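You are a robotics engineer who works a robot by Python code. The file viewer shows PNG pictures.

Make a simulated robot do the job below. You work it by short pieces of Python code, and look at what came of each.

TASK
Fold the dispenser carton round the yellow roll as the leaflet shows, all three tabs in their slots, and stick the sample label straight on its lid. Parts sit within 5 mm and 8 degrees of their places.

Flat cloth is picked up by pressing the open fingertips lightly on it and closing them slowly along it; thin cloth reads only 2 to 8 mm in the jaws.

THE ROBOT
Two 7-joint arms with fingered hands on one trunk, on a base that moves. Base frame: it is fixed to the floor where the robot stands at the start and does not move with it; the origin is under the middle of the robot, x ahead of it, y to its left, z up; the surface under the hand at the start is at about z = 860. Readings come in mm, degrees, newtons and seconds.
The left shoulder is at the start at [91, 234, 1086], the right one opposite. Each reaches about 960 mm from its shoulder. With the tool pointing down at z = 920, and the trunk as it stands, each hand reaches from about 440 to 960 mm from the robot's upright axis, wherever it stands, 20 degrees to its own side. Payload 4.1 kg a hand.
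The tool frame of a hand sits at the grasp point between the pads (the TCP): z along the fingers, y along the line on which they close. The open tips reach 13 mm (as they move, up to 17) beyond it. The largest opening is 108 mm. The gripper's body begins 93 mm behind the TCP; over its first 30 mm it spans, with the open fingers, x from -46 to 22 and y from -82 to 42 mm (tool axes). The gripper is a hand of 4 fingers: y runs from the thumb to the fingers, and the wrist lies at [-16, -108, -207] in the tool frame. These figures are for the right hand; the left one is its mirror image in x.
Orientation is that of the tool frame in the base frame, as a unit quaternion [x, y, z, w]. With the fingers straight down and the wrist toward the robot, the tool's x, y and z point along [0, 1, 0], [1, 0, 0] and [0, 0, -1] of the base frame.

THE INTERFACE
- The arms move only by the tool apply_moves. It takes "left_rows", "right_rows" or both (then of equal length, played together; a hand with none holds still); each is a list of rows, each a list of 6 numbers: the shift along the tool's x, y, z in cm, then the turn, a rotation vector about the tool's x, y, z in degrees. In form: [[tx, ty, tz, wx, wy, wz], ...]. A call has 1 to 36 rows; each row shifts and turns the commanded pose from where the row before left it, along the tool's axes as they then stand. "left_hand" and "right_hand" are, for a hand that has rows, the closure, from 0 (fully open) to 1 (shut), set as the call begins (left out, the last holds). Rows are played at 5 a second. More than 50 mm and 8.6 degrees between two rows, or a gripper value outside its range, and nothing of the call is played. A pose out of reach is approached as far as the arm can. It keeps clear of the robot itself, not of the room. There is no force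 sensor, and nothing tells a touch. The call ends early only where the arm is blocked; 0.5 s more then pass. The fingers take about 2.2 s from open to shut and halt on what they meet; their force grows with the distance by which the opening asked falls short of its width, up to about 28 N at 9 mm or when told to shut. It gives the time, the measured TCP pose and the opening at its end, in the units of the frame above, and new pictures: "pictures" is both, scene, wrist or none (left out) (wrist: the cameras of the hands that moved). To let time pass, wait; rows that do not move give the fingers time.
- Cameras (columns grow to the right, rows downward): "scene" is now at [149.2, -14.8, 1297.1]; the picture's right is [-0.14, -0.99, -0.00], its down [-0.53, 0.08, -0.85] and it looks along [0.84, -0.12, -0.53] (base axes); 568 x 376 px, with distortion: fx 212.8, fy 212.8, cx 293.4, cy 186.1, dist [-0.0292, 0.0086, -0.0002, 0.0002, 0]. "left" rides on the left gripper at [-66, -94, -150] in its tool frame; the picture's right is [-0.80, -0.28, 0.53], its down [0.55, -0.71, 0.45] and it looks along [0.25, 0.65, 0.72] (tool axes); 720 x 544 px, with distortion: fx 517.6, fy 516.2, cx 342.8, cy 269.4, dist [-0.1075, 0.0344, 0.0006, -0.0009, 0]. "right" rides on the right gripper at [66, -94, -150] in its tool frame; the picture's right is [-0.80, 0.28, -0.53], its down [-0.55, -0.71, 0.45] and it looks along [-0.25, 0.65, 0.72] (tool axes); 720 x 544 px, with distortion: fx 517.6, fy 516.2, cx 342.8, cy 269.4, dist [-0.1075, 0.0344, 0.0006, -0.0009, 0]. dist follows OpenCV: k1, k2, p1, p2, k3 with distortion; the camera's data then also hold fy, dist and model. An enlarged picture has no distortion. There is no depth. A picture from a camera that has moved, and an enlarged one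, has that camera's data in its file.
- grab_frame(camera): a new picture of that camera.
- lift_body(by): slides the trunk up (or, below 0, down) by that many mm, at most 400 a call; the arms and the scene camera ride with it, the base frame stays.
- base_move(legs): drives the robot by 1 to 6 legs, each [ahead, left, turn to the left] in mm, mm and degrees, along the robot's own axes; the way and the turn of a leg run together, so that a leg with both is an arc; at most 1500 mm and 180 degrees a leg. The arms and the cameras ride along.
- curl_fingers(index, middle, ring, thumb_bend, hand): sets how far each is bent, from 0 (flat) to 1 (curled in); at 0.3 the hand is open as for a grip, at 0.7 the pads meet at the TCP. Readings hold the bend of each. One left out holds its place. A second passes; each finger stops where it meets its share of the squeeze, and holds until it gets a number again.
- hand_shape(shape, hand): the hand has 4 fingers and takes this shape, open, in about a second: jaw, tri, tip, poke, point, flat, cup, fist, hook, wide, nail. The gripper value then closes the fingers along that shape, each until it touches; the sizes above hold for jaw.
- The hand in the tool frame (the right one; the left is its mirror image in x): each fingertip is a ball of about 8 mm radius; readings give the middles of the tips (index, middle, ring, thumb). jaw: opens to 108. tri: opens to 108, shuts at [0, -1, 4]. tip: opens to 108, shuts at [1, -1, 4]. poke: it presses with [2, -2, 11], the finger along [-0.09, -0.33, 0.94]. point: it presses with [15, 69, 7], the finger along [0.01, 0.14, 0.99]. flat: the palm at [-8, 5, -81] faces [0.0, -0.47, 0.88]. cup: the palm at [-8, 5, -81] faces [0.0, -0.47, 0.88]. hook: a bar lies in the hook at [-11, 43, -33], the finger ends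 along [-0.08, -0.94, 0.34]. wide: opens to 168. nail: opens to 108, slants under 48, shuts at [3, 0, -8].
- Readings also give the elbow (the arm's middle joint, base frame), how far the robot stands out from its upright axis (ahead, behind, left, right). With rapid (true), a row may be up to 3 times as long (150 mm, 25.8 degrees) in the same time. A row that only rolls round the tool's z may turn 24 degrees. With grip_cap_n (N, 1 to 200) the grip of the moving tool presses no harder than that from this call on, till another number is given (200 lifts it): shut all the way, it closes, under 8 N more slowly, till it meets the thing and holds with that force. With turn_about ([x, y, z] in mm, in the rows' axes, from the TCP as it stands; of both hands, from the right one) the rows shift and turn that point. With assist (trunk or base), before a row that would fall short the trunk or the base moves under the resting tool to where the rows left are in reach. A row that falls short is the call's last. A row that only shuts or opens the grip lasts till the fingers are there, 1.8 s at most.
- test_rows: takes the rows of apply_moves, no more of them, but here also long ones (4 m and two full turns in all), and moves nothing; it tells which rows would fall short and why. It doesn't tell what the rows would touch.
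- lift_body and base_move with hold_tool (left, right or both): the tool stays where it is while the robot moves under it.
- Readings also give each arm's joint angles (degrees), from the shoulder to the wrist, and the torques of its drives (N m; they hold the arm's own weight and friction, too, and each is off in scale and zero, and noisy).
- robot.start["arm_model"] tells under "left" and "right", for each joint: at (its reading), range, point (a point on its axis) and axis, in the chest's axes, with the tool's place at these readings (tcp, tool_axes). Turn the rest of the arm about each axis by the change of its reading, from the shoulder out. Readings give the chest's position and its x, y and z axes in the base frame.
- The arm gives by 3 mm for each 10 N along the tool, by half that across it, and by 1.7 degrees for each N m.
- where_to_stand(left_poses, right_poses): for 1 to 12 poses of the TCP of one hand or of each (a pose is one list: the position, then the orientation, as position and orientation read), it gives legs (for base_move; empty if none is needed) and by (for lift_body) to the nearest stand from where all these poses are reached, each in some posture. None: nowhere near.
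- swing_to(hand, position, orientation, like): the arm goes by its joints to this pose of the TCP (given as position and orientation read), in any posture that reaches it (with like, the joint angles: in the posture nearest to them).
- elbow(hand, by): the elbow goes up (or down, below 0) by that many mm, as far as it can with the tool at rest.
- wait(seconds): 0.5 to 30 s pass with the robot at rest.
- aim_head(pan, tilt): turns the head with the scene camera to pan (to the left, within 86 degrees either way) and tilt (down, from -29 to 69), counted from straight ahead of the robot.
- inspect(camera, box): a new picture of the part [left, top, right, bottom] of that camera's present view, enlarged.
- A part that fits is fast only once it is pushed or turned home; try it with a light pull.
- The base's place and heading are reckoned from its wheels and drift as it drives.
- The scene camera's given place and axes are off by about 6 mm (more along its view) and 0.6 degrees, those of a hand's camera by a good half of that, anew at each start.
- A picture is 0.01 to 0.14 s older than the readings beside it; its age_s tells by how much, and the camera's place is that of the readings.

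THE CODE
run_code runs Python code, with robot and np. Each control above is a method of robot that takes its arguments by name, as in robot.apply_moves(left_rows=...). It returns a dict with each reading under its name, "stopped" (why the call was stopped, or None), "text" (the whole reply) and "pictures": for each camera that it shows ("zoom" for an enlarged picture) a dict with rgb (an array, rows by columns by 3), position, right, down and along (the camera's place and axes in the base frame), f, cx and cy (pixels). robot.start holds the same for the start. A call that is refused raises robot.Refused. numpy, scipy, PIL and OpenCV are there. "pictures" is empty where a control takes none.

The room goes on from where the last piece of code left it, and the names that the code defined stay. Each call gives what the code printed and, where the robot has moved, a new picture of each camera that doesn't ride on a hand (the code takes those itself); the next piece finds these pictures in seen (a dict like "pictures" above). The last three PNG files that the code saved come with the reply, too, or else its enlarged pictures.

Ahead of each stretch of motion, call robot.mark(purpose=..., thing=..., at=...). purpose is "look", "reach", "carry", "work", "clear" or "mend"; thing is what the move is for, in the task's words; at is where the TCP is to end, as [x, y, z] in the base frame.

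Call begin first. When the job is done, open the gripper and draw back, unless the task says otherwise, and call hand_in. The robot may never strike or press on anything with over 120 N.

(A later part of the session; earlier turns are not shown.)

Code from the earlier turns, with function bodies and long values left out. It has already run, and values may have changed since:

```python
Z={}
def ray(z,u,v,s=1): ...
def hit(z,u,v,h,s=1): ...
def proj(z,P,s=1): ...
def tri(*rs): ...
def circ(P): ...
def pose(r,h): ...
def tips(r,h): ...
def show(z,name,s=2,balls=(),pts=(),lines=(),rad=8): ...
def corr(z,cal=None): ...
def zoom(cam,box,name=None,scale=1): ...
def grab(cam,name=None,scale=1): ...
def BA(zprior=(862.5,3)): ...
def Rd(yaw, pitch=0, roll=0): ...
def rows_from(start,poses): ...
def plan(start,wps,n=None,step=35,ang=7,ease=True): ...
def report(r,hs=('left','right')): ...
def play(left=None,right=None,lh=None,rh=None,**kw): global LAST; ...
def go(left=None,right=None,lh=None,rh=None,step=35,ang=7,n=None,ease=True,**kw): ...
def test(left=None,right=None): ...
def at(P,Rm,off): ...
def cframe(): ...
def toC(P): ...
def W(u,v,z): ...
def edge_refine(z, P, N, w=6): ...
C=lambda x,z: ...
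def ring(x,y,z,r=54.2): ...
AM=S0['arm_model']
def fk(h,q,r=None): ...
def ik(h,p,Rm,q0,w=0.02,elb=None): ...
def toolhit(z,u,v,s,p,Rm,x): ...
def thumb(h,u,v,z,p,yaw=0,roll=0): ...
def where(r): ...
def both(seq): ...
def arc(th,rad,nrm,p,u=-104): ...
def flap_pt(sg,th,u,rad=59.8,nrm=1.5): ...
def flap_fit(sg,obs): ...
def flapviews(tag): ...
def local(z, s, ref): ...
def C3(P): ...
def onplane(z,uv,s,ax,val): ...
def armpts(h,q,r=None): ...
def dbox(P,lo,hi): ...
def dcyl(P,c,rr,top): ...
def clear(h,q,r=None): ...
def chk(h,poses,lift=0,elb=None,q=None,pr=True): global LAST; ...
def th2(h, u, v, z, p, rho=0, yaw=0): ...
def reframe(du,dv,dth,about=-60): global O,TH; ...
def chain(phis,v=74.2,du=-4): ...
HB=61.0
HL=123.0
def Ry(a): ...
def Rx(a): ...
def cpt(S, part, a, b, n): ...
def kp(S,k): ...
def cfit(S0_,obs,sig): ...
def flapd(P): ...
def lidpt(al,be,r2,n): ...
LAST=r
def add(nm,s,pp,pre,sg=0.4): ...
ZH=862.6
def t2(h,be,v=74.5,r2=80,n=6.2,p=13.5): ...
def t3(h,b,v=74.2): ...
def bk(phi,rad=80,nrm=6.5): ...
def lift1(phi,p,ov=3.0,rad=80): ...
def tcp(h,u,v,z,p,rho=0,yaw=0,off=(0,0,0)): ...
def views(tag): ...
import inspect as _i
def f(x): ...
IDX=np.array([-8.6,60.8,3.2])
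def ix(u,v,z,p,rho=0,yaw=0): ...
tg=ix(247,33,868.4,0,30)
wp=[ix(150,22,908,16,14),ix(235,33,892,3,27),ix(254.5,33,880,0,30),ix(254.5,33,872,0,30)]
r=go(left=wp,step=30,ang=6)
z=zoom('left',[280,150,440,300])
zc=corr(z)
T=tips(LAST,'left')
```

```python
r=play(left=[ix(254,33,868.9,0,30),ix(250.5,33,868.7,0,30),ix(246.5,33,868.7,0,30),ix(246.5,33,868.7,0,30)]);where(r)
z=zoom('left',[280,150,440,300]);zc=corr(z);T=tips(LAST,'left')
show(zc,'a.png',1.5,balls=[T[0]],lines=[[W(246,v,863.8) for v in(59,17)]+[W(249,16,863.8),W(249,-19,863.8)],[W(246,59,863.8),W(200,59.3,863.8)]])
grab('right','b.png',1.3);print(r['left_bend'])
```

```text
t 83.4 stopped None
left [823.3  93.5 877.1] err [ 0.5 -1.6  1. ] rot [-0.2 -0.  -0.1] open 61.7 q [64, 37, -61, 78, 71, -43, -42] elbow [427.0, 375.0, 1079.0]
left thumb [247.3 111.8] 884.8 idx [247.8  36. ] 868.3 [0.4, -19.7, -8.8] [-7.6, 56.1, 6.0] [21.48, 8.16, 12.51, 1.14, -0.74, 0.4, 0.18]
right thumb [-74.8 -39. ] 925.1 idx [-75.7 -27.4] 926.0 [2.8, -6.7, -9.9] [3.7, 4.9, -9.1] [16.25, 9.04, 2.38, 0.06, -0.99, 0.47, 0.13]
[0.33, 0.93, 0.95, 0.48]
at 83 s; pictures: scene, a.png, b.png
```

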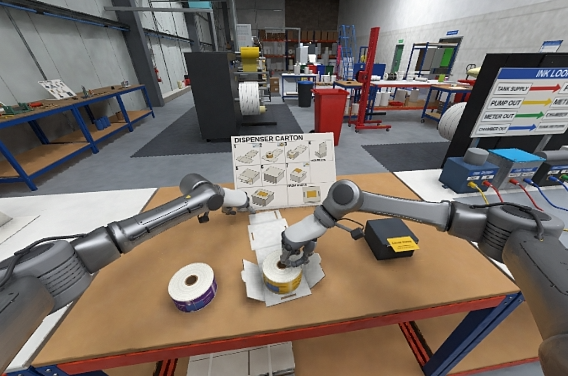

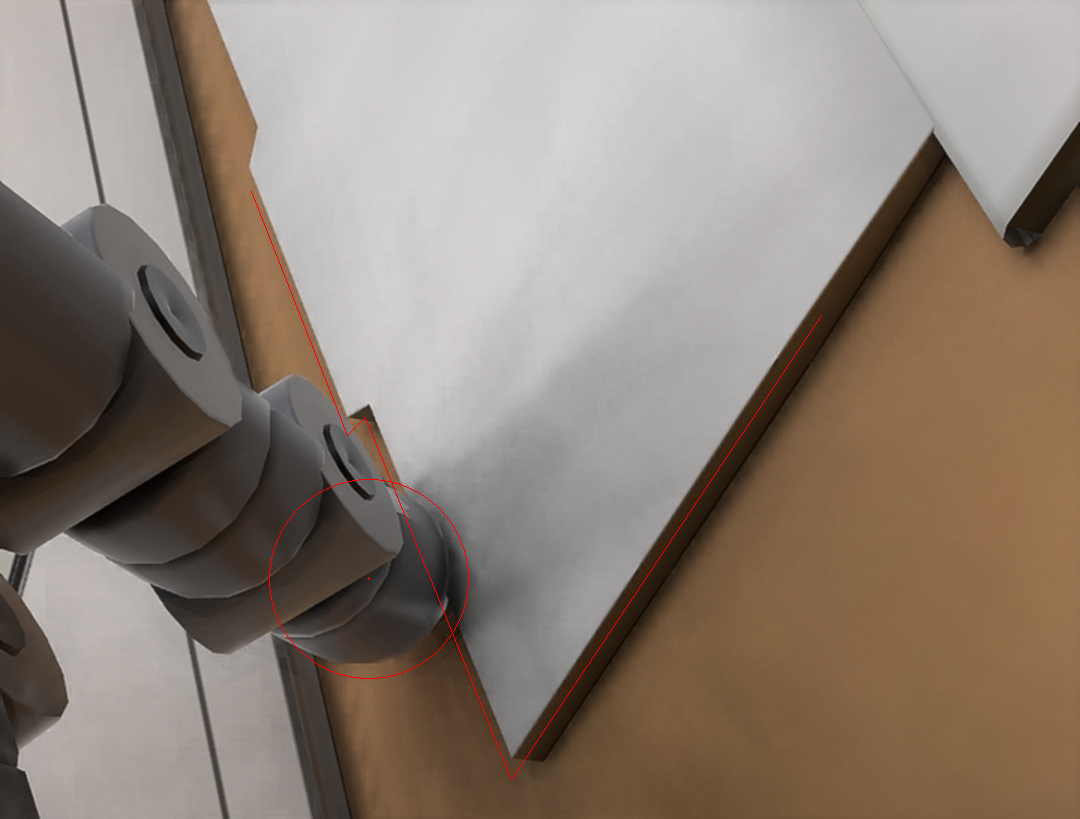

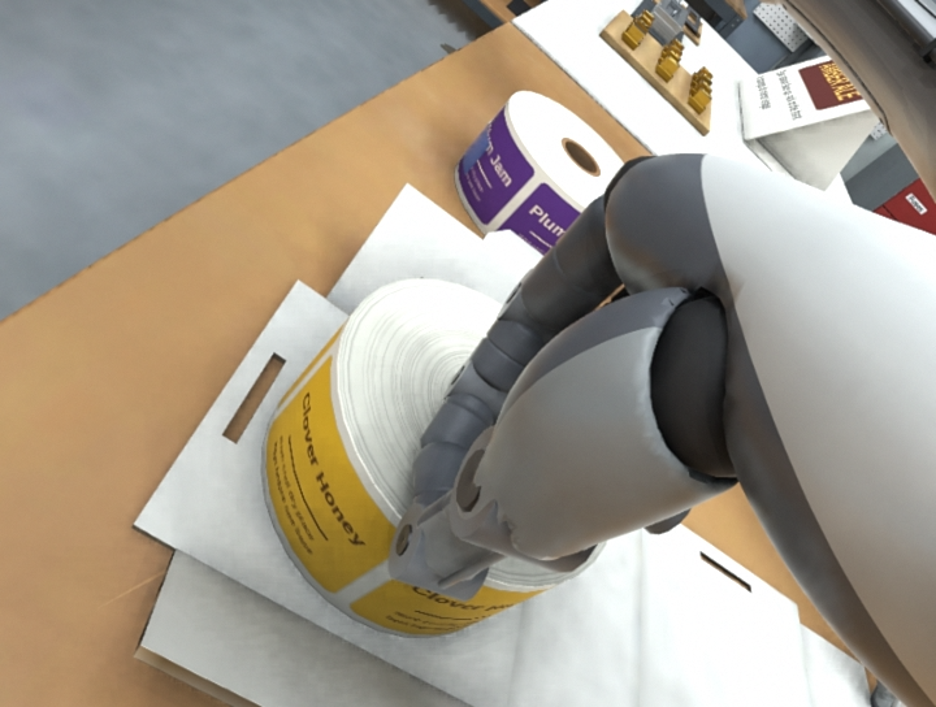

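```python
def chainpt(al,be,ga,r3,n,u0=1.0):
    a,b,c=np.radians([al,al+be,al+be+ga])
    return u0+HB*np.cos(a)+HL*np.cos(b)+r3*np.cos(c)-n*np.sin(c), ZH+HB*np.sin(a)+HL*np.sin(b)+r3*np.sin(c)+n*np.cos(c)
def rollpt(al,be,ga,rho,ov,R=7.3):
    d=np.radians(-42+al+be+ga+30-rho);e=2.45/R
    if d<0: r3,n=59.7+R*np.cos(d),1.22-R*np.sin(d)
    elif d<e: r3,n=59.7+R,1.22-R*d
    elif d<e+np.pi/2: r3,n=59.7+R*np.cos(d-e),-1.22-R*np.sin(d-e)
    else: r3,n=59.7-R*(d-e-np.pi/2),-1.22-R
    return chainpt(al,be,ga,r3-ov,n)
SA=[(0,0,0,30,3.9),(0,0,1,24,4.2),(0,0,3,18,4.2),(0,0,7,13,4.2),(0,0,14,10,4),(0,3,23,10,3.5),(0,10,30,10,3)]
print(HB,HL,[np.round(rollpt(*s),1).tolist() for s in SA])
ps=[ix(rollpt(*s)[0],33,rollpt(*s)[1],0,s[3]) for s in SA[1:]]
robot.mark(purpose='work',thing='back flap with lid of the carton',at=list(ps[-1][0]))
r=play(left=ps);where(r);views('a')
```

```text
61.0 123.0 [[246.2, 868.7], [246.4, 869.1], [246.7, 870.4], [246.6, 873.7], [245.5, 880.0], [241.6, 897.5], [232.8, 924.3]]
t 85.1 stopped None
left [813.2  93.1 930. ] err [ 1.9 -0.3  0.8] rot [-0.3  0.1  0. ] open 67.3 q [74, 33, -57, 61, 96, -62, -50] elbow [457.0, 338.0, 1136.0]
left thumb [240.2 112.9] 938.6 idx [232.7  31.8] 925.5 [0.4, -19.7, -8.8] [-9.2, 61.4, 3.2] [23.86, 9.33, 12.44, 1.11, -0.57, 0.46, 0.23]
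right thumb [-74.8 -39. ] 925.1 idx [-75.7 -27.4] 926.0 [2.8, -6.7, -9.9] [3.7, 4.9, -9.1] [16.87, 9.36, 2.71, 0.58, -1.06, 0.5, 0.17]
at 85 s; pictures: scene, a.png, b.png, c.png
```

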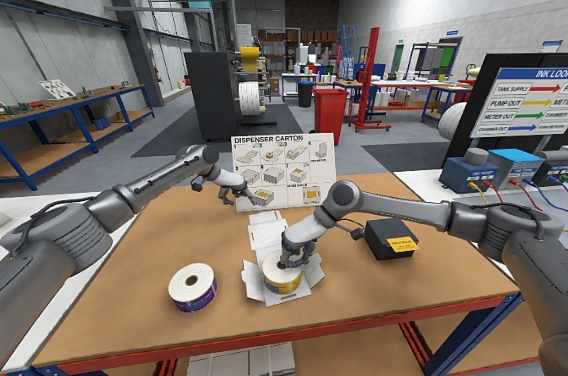

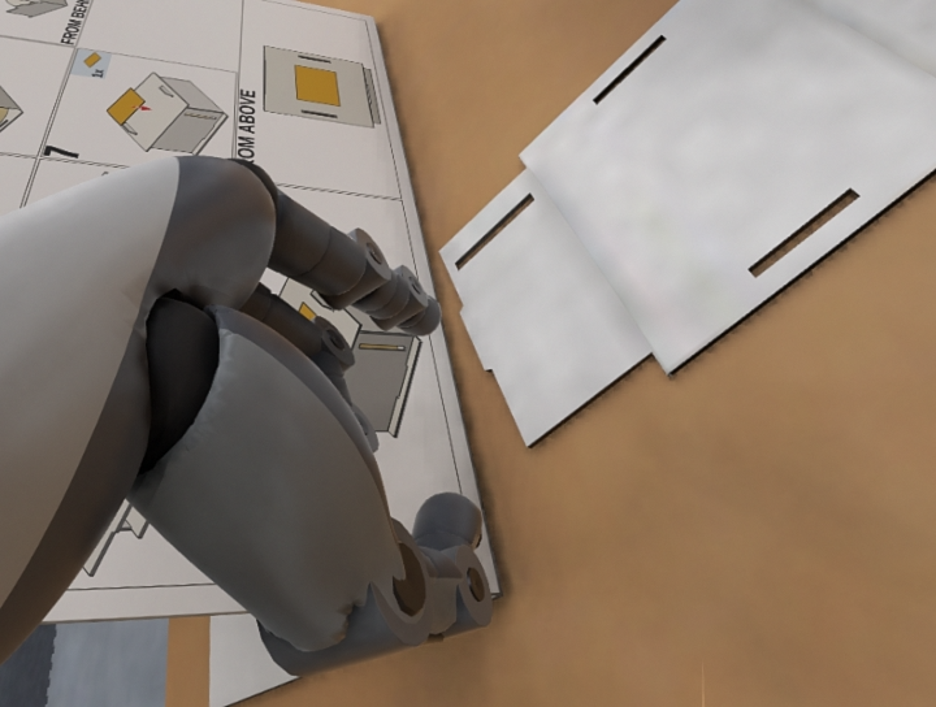

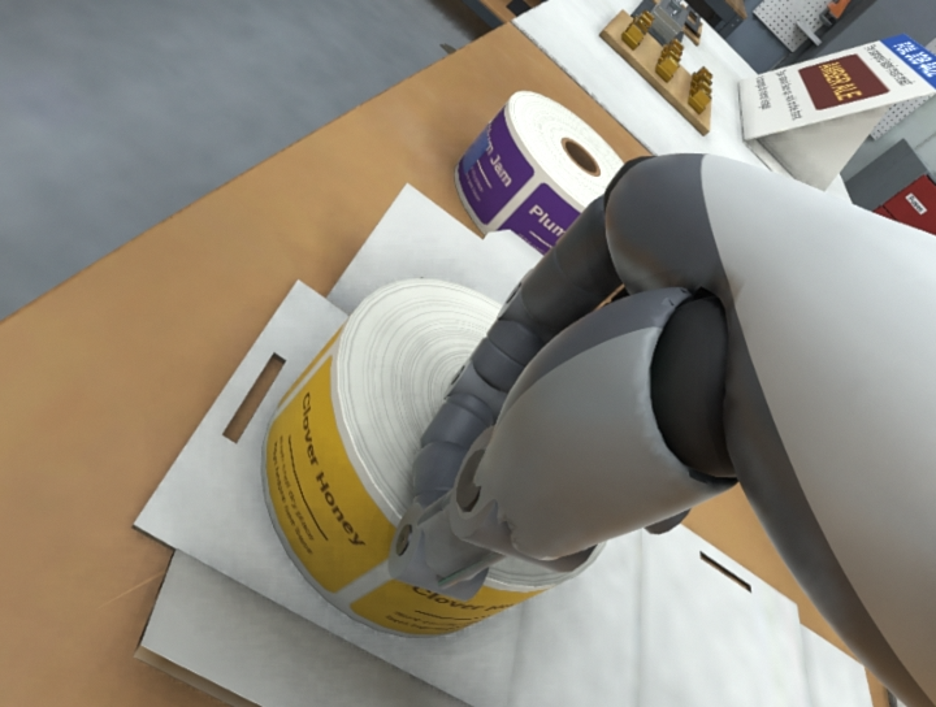

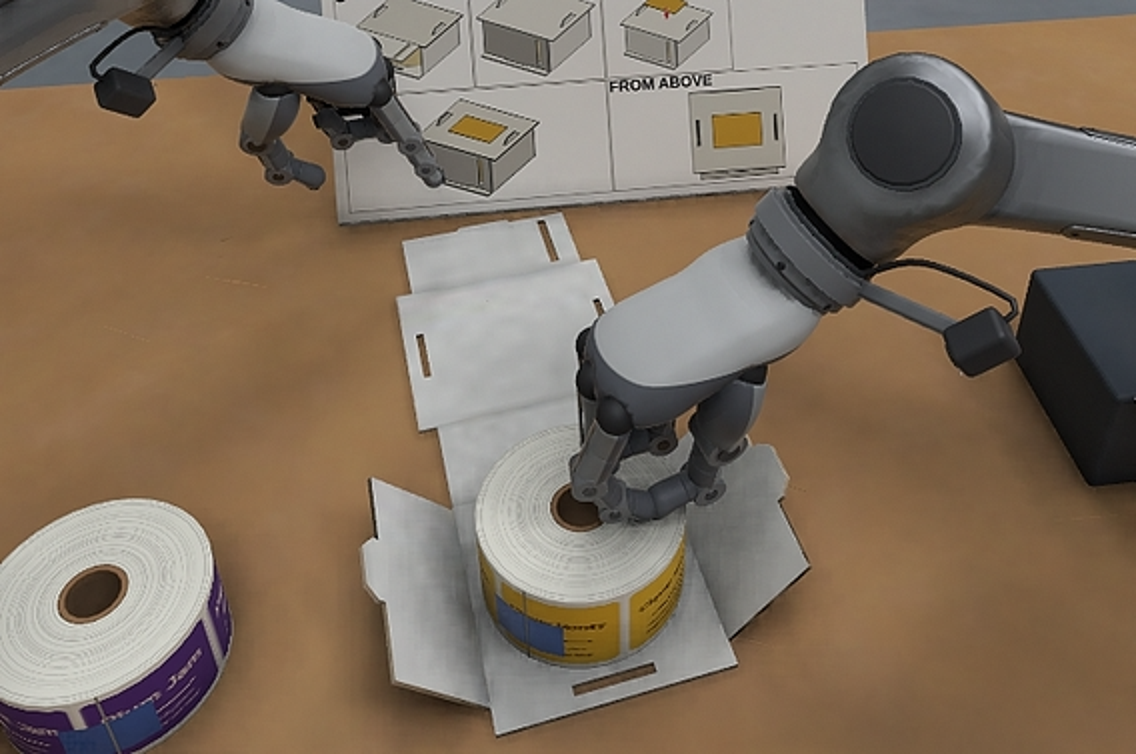

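```python
T=tips(LAST,'left')
z=corr(zoom('scene',[234,182,254,198]));show(z,'a.png',2,balls=[T[3]])
z=corr(zoom('scene',[274,228,304,244]));show(z,'b.png',2,balls=[tips(LAST,'right')[3],tips(LAST,'right')[0]])
z=corr(zoom('right',[280,370,400,470]));show(z,'c.png',1.5,balls=[tips(LAST,'right')[3],tips(LAST,'right')[0]])
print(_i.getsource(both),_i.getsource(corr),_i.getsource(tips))
```

```text
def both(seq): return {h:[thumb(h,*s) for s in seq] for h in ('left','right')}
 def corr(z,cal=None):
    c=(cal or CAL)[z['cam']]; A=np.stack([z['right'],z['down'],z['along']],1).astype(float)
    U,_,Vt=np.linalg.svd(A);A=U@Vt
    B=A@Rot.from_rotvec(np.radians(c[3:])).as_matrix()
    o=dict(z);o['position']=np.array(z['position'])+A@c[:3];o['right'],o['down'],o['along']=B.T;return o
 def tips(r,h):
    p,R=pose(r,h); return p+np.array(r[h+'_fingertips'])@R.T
at 85 s; pictures: a.png, b.png, c.png
```

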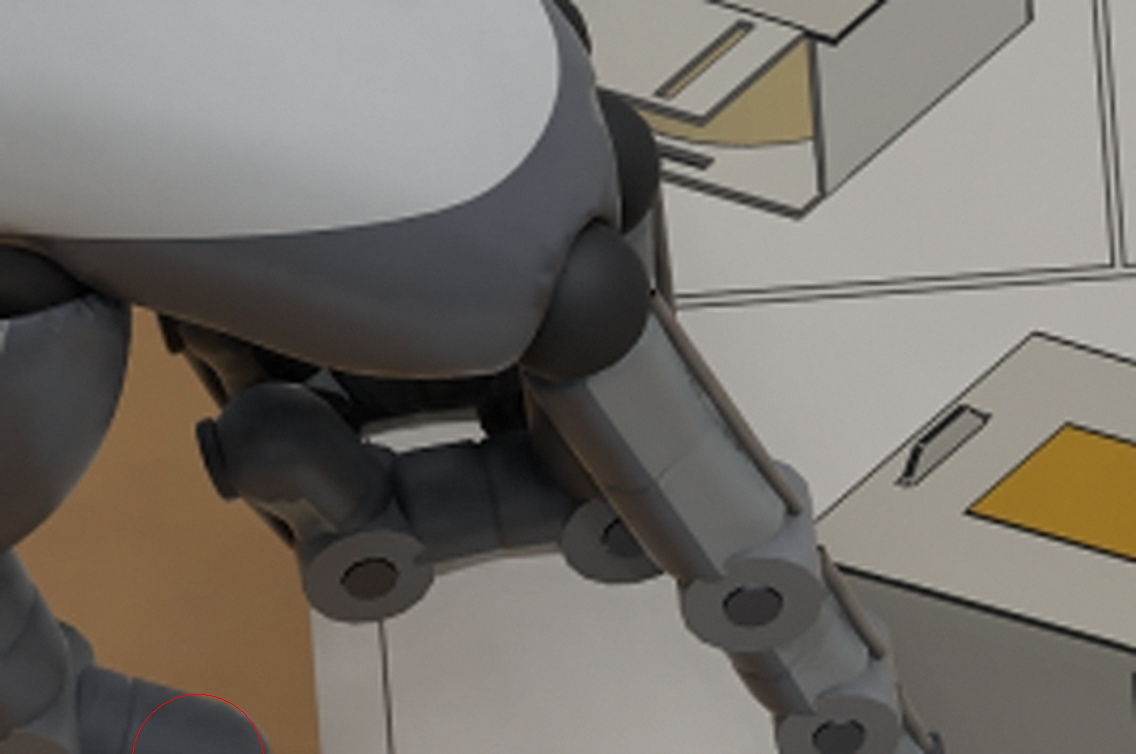

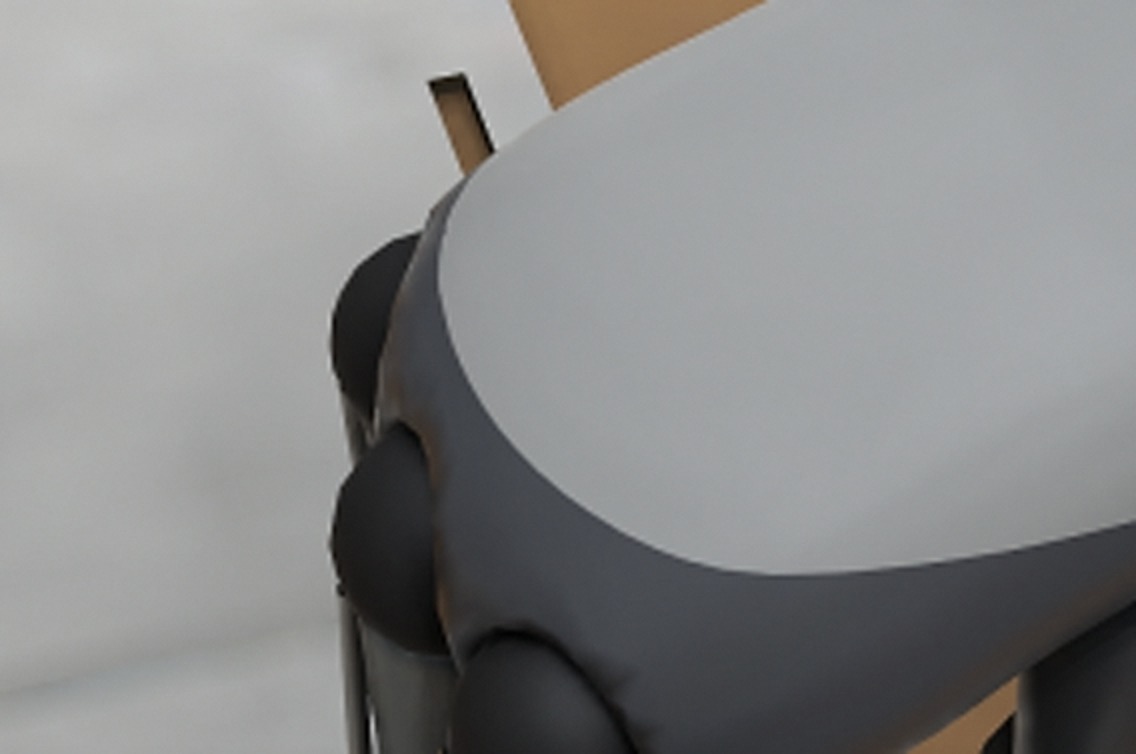

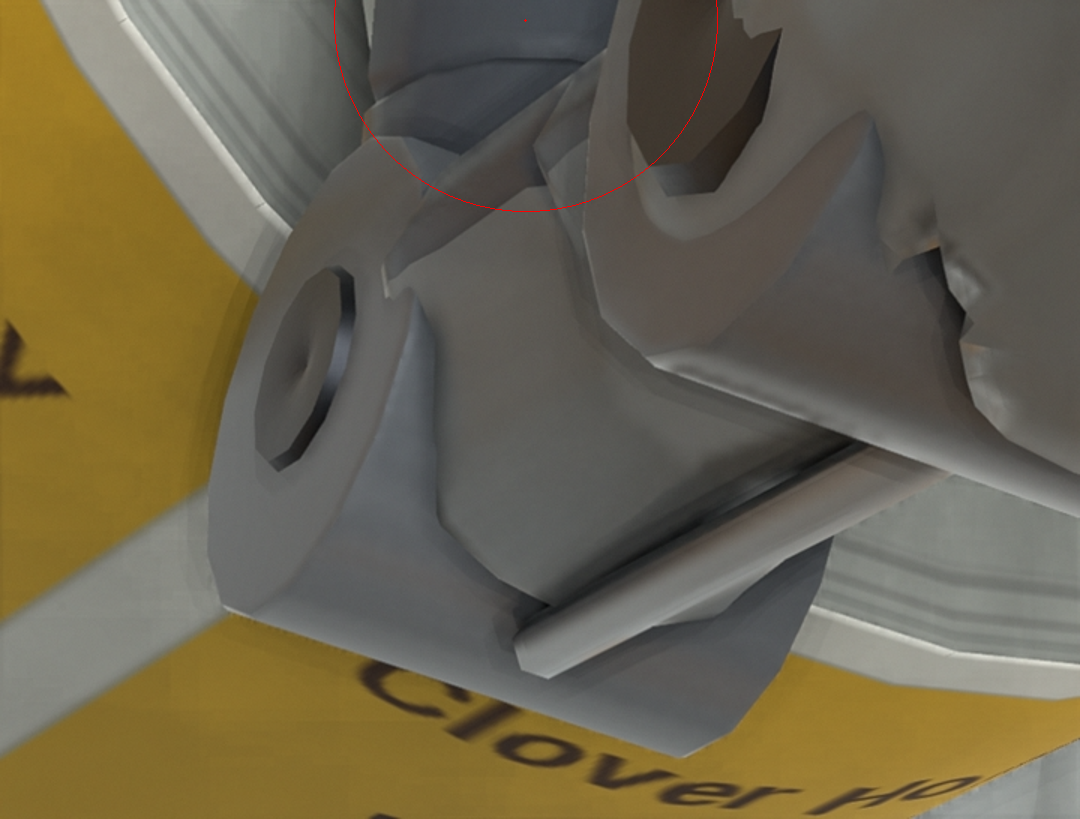

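```python
S_=corr(grab('scene'))
def around(P,w=10,cam='scene',ref=None):
    ref=ref or corr(grab(cam));u,v=proj(ref,P)[0];return corr(zoom(cam,[int(u-1.5*w),int(v-w),int(u+1.5*w)+1,int(v+w)+1]))
T=tips(LAST,'left');TR_=tips(LAST,'right')
z=around(T[3],6);show(z,'a.png',2,balls=[T[3]])
z=around((TR_[3]+TR_[0])/2,8);show(z,'b.png',2,balls=[TR_[3],TR_[0]])
z=around(T[0],6);show(z,'c.png',2,balls=[T[0]])
```

```text
at 85 s; pictures: a.png, b.png, c.png
```

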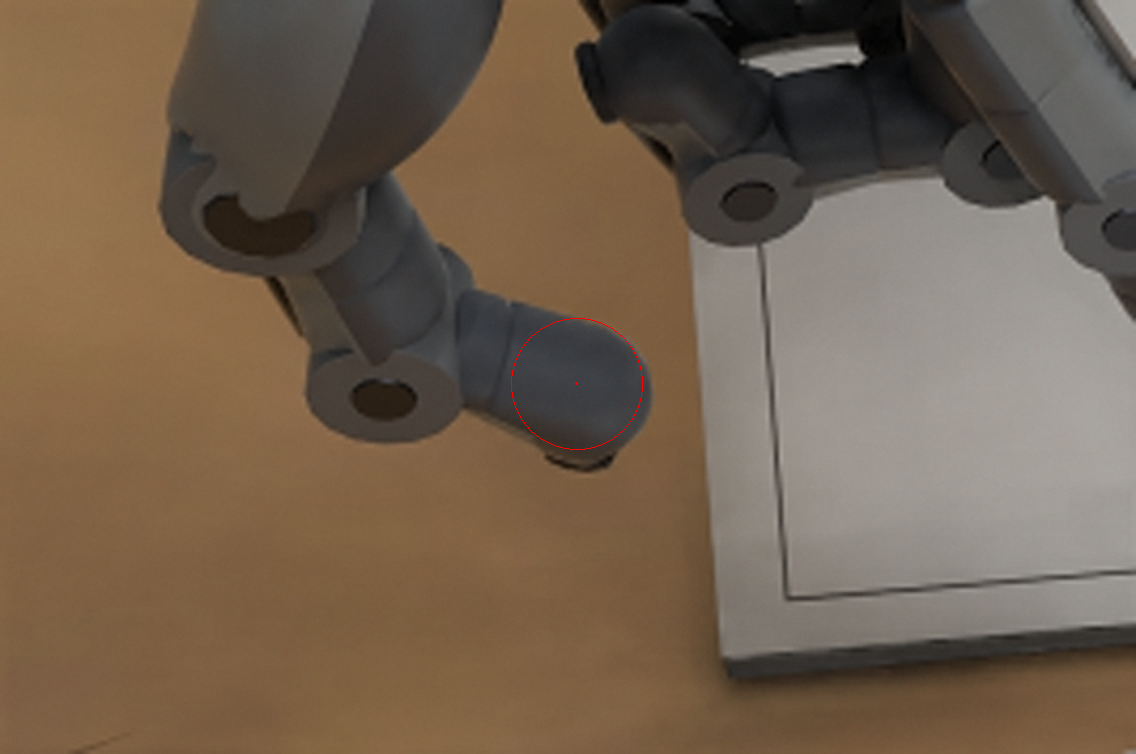

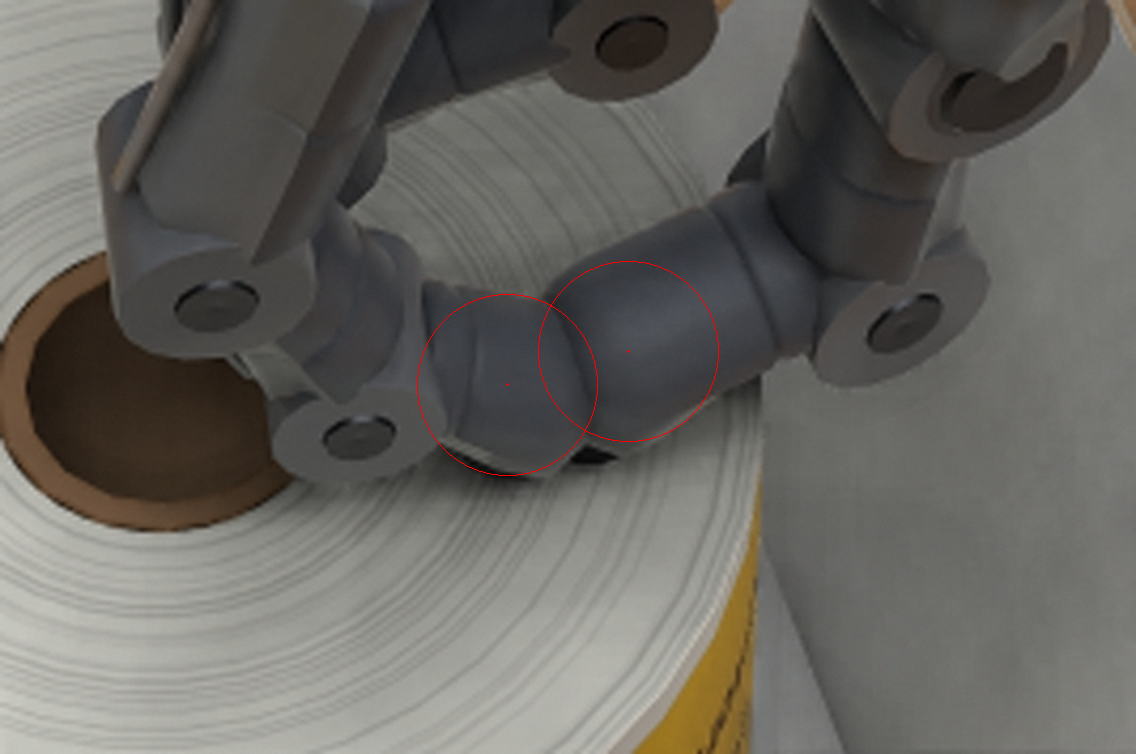

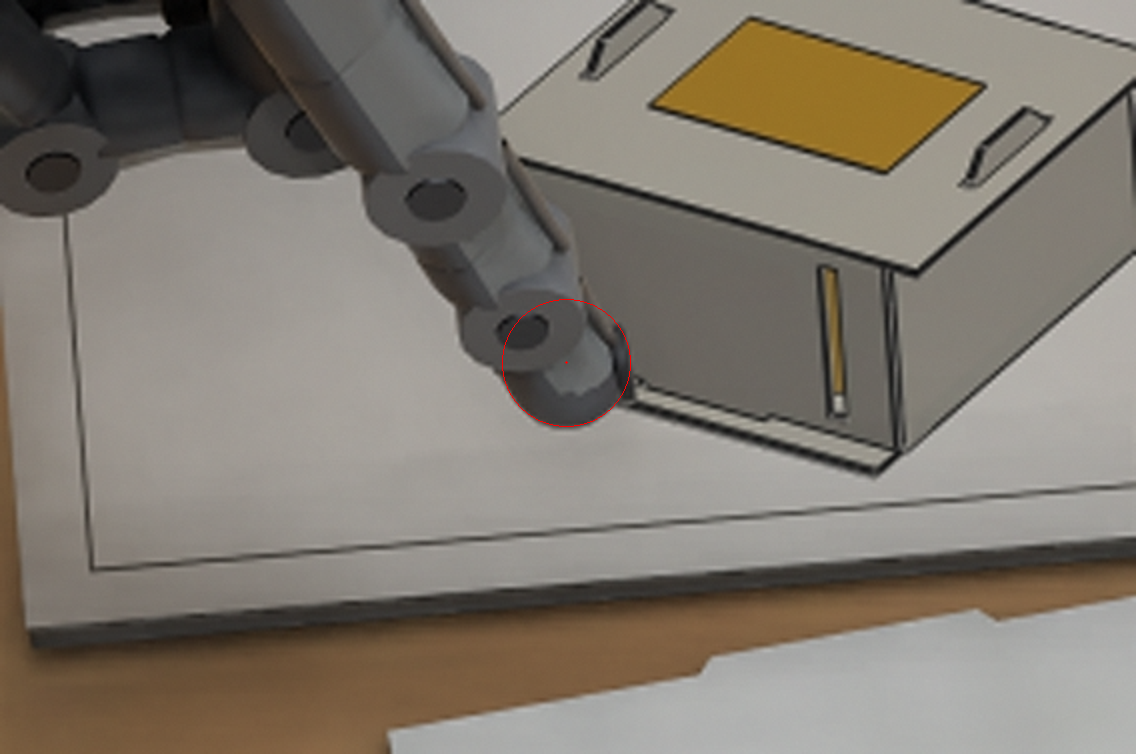

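```python
def rfl(th,dz=0,u=-28):
    t=np.radians(th);return tcp('right',u,-(61+59.7*np.cos(t))+5,ZH+59.7*np.sin(t)+1.2*np.cos(t)+dz,4)
wr=[tcp('right',-72,-35,936,8,off=(0,0,-8)),tcp('right',-50,-72,932,6),rfl(46,10),rfl(44),rfl(33),rfl(22),rfl(13)]
wl=[th2('left',234,100,912,12,10),th2('left',229,88,886,22,10)]
chk('right',wr);chk('left',wl+[th2('left',229,80,872,20,10),th2('left',229,53,872,20,10),th2('left',228,53,885,30,10)])
print(toC(hit(corr(Z['sa']),590,510,916.8,2)))
```

```text
right [521. -78. 928.] [ 61.  56. -66.  98. -63.  56. 120.] 0.0 elb 1119 [(108, 'hand', 'roll'), (112, 'forearm', 'disp')]
right [ 549. -113.  932.] [ 62.  58. -65.  93. -61.  60. 115.] 0.0 elb 1127 [(111, 'hand', 'roll'), (112, 'housing', 'disp')]
right [ 574. -135.  916.] [ 62.  57. -66.  87. -61.  63. 111.] 0.0 elb 1124 [(95, 'hand', 'roll'), (95, 'housing', 'disp')]
right [ 574. -136.  905.] [ 61.  56. -66.  86. -61.  62. 110.] 0.0 elb 1118 [(84, 'hand', 'roll'), (84, 'housing', 'disp')]
right [ 575. -143.  896.] [ 60.  57. -66.  85. -61.  62. 108.] 0.0 elb 1114 [(73, 'housing', 'disp'), (77, 'hand', 'roll')]
right [ 576. -149.  886.] [ 59.  57. -66.  85. -61.  62. 107.] 0.0 elb 1109 [(61, 'housing', 'disp'), (69, 'hand', 'roll')]
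right [ 577. -152.  877.] [ 58.  56. -66.  84. -61.  62. 106.] 0.0 elb 1105 [(52, 'housing', 'disp'), (62, 'hand', 'roll')]
left [807.  78. 907.] [ 68.  32. -50.  59. 102. -59. -60.] 0.0 elb 1099 [(45, 'hand', 'leaflet'), (125, 'housing', 'leaflet')]
left [803.  65. 885.] [ 64.  30. -43.  55. 108. -58. -71.] 0.0 elb 1067 [(47, 'hand', 'leaflet'), (90, 'cam', 'table')]
left [805.  57. 870.] [ 64.  28. -45.  54. 107. -57. -70.] 0.0 elb 1065 [(41, 'hand', 'leaflet'), (80, 'cam', 'table')]
left [809.  30. 870.] [ 66.  25. -45.  51. 106. -56. -70.] 0.0 elb 1068 [(37, 'hand', 'leaflet'), (80, 'cam', 'table')]
left [807.  30. 887.] [ 63.  25. -37.  49. 112. -59. -79.] 0.0 elb 1056 [(45, 'hand', 'leaflet'), (71, 'cam', 'table')]
[-63.6  -3.7]
at 85 s; pictures: none, as the robot has not moved
```

```python
robot.mark(purpose='mend',thing='right side flap, pressed to rock the carton up',at=list(rfl(20)[0]))
r=go(left=wl,right=wr[:5]+[rfl(20)],step=22,ang=6);where(r);views('a')
```

```text
t 87.3 stopped None
left [805.3  63.3 884.6] err [ 2.  -1.7 -0.5] rot [-0.2  0.1  0.3] open 67.2 q [63, 30, -43, 57, 108, -58, -70] elbow [437.0, 342.0, 1065.0]
right [ 576.3 -150.1  884.2] err [ 0.  -0.6  0.1] rot [-0.  -0.1 -0.1] open 0.0 q [59, 57, -66, 86, -61, 62, 108] elbow [363.0, -495.0, 1110.0]
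left thumb [229.6  86.4] 885.4 idx [216.3   6.8] 902.9 [0.4, -19.7, -8.8] [-9.2, 61.4, 3.2] [23.48, 8.14, 10.72, 3.79, 0.05, 0.28, 0.3]
right thumb [ -31.4 -118.9] 891.7 idx [ -32.4 -110. ] 892.3 [3.0, -5.4, -7.9] [4.0, 3.6, -7.9] [24.47, 11.37, 8.12, 2.18, 1.36, -0.08, 0.53]
at 87 s; pictures: scene, a.png, b.png, c.png
```

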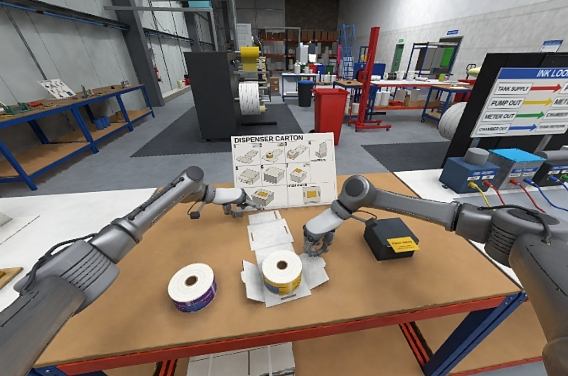

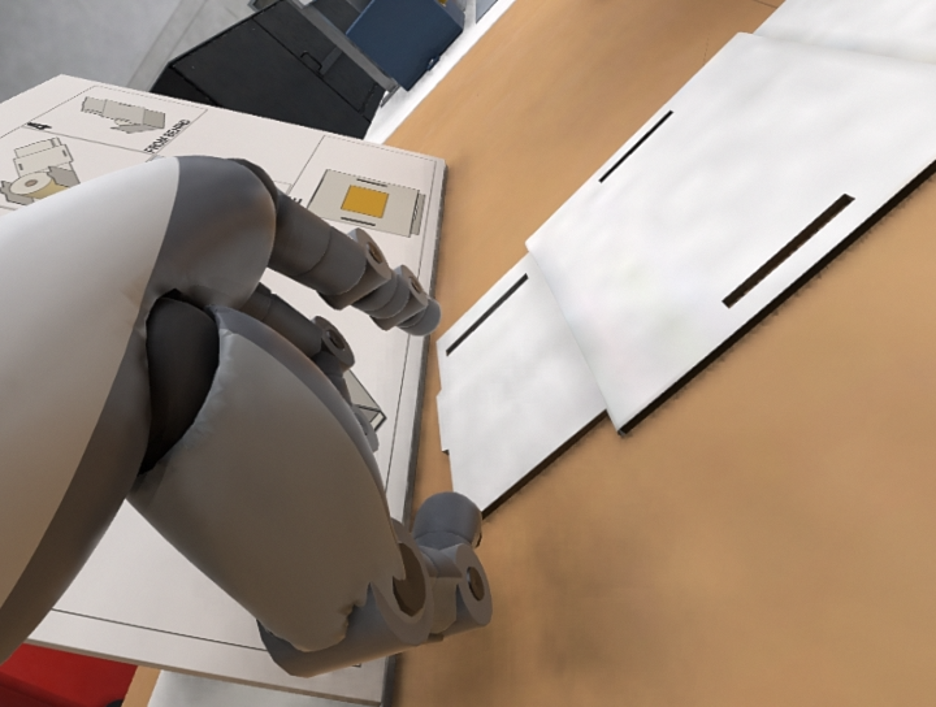

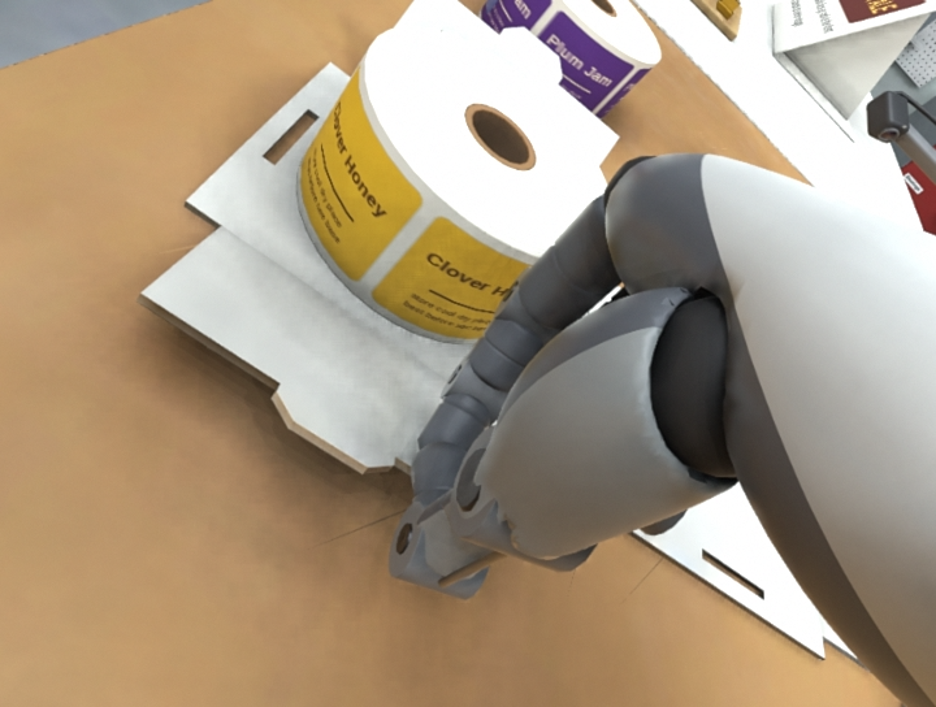

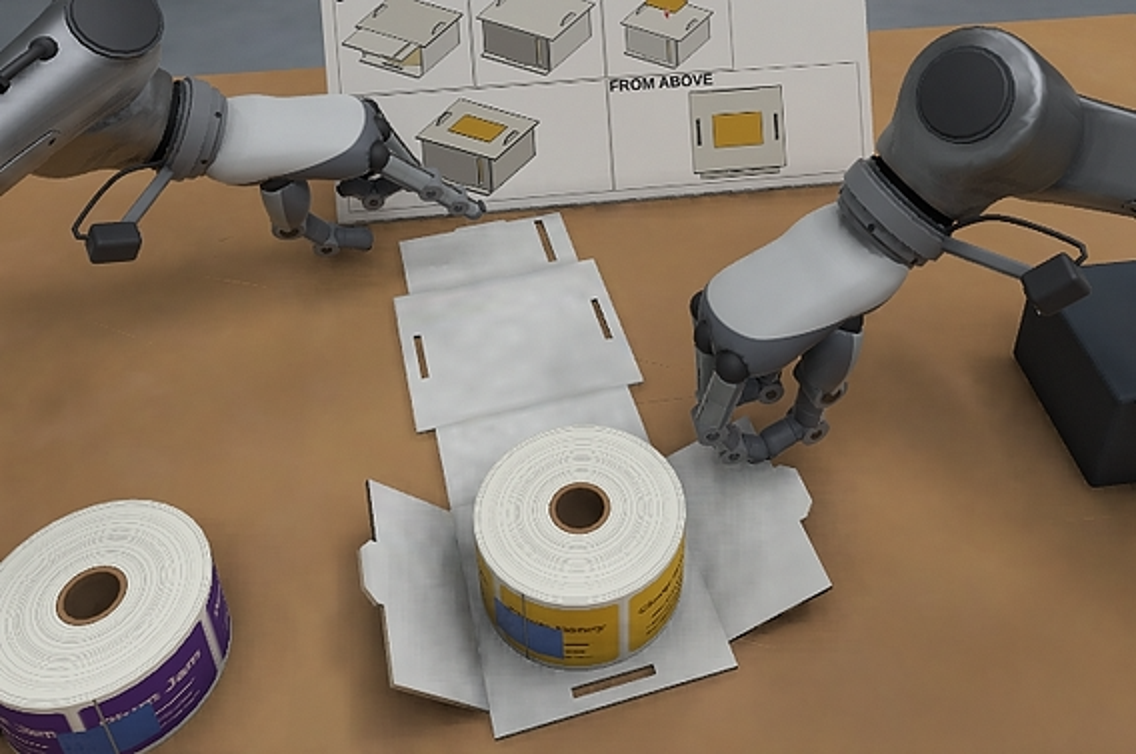

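```python
robot.mark(purpose='mend',thing='right side flap, pressed to rock the carton up',at=list(rfl(1)[0]))
r=play(right=[rfl(13),rfl(6),rfl(1)]);where(r);views('a')
```

```text
t 88.4 stopped None
right [ 576.6 -152.9  865.3] err [-0.2  0.1  0.5] rot [-0.  -0.1 -0.1] open 0.0 q [57, 57, -66, 85, -61, 61, 106] elbow [359.0, -496.0, 1101.0]
left thumb [229.7  86.4] 885.4 idx [216.4   6.8] 902.9 [0.4, -19.7, -8.8] [-9.2, 61.4, 3.2] [23.77, 8.75, 10.3, 4.07, 0.16, 0.3, 0.23]
right thumb [ -31.6 -122.1] 874.5 idx [ -32.5 -112.8] 873.4 [3.1, -5.6, -9.6] [4.0, 3.6, -7.9] [23.68, 11.92, 8.82, 1.47, 1.2, 0.01, 0.52]
at 88 s; pictures: scene, a.png, b.png, c.png
```

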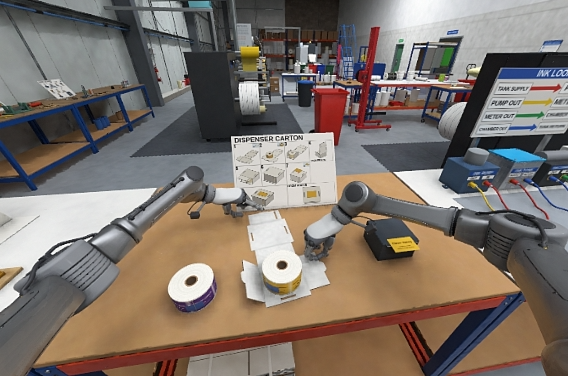

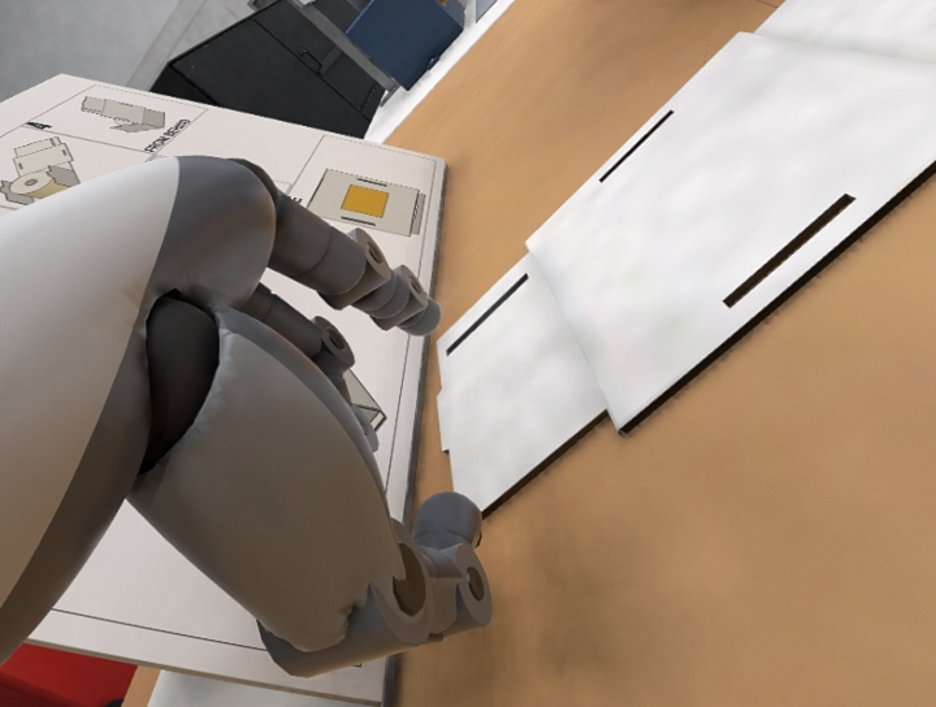

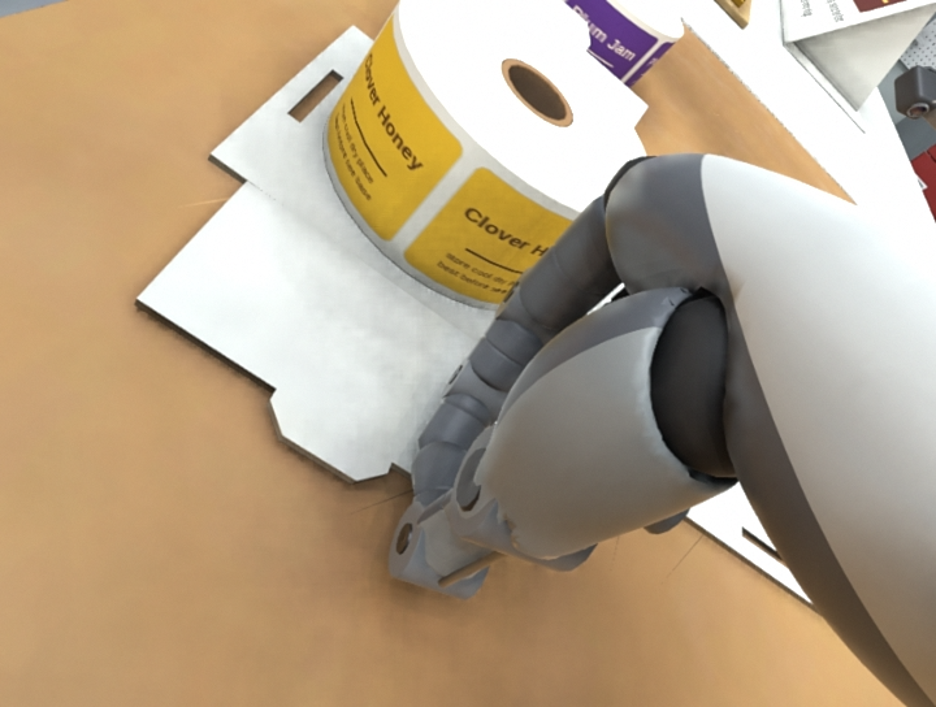

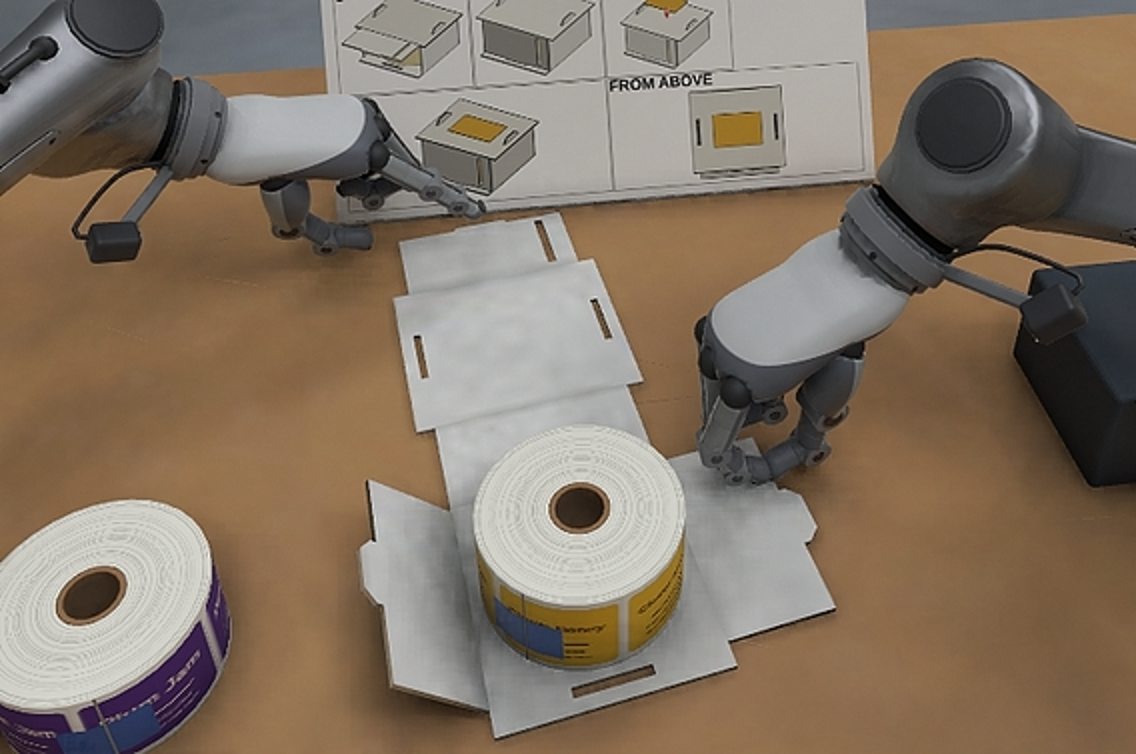

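```python
def ltab(th,rad,p,tau=0,u=-60):
    t=np.radians(th);a=np.radians(tau)
    return tcp('right',u,-61+122*np.cos(a)+rad*np.cos(t),ZH+122*np.sin(a)+rad*np.sin(t),p,off=(3,0,-8))
wr=[rfl(20),rfl(46,6),tcp('right',-38,-70,940,2),tcp('right',-55,30,955,-8),tcp('right',-60,100,950,-16),ltab(47,92,-18)]
chk('right',wr+[ltab(47,63,-18),ltab(68,63,-18,10)]);print(AM['right']['range'])
```

```text
right [ 576. -149.  884.] [ 59.  57. -66.  85. -61.  62. 107.] 0.0 elb 1109 [(59, 'housing', 'disp'), (67, 'hand', 'roll')]
right [ 574. -135.  912.] [ 62.  57. -66.  87. -61.  63. 111.] 0.0 elb 1123 [(91, 'hand', 'roll'), (91, 'housing', 'disp')]
right [ 560. -109.  940.] [ 66.  56. -67.  91. -63.  62. 119.] 0.0 elb 1143 [(117, 'hand', 'roll'), (136, 'housing', 'disp')]
right [529. -13. 955.] [ 78.  45. -74.  94. -74.  62. 141.] 0.0 elb 1180 [(128, 'hand', 'roll'), (130, 'hand', 'flap')]
right [514.  56. 950.] [ 86.  33. -78.  89. -79.  65. 152.] 0.0 elb 1201 [(115, 'hand', 'purple'), (126, 'hand', 'flap')]
right [514.  77. 922.] [ 86.  29. -80.  86. -81.  65. 153.] 0.0 elb 1190 [(83, 'hand', 'purple'), (115, 'hand', 'flap')]
right [517.  58. 901.] [ 84.  31. -81.  87. -82.  63. 151.] 0.0 elb 1178 [(65, 'hand', 'purple'), (86, 'hand', 'flap')]
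right [520.  37. 935.] [ 85.  34. -80.  89. -80.  66. 150.] 0.0 elb 1197 [(103, 'hand', 'flap'), (103, 'hand', 'purple')]
[[-66.0, 170.0], [-23.0, 147.0], [-147.0, 147.0], [2.0, 144.0], [-164.0, 164.0], [-115.0, 115.0], [-172.0, 172.0]]
at 88 s; pictures: none, as the robot has not moved
```

```python
robot.mark(purpose='mend',thing='tab of the left side flap',at=list(wr[-1][0]))
r=play(right=[rfl(14),rfl(32),rfl(46,10)])
r=go(right=wr[2:],rh=0.72,step=40,ang=7);where(r);views('a')
```

```text
t 90.3 stopped None
right [ 574.  -135.8  916.9] err [-0.1 -0.8  0.5] rot [-0.  -0.1 -0.1] open 0.0 q [62, 57, -66, 88, -61, 62, 112] elbow [371.0, -487.0, 1128.0]
t 93.2 stopped None
right [514.8  76.6 921.6] err [ 1.2 -0.6 -0.7] rot [-0.1 -0.2  0. ] open 30.1 q [87, 29, -81, 87, -81, 64, 154] elbow [473.0, -283.0, 1194.0]
left thumb [229.6  88.6] 884.5 idx [216.3   9.1] 902.2 [0.4, -19.7, -8.8] [-9.2, 61.4, 3.2] [23.98, 8.31, 11.15, 3.74, 0.08, 0.24, 0.21]
right thumb [-56.6 100.6] 937.1 idx [-58.  145.1] 921.7 [0.3, -23.4, -8.7] [1.7, 23.6, -7.7] [26.26, 8.41, 8.35, 0.44, 1.23, -0.28, 0.49]
at 93 s; pictures: scene, a.png, b.png, c.png
```

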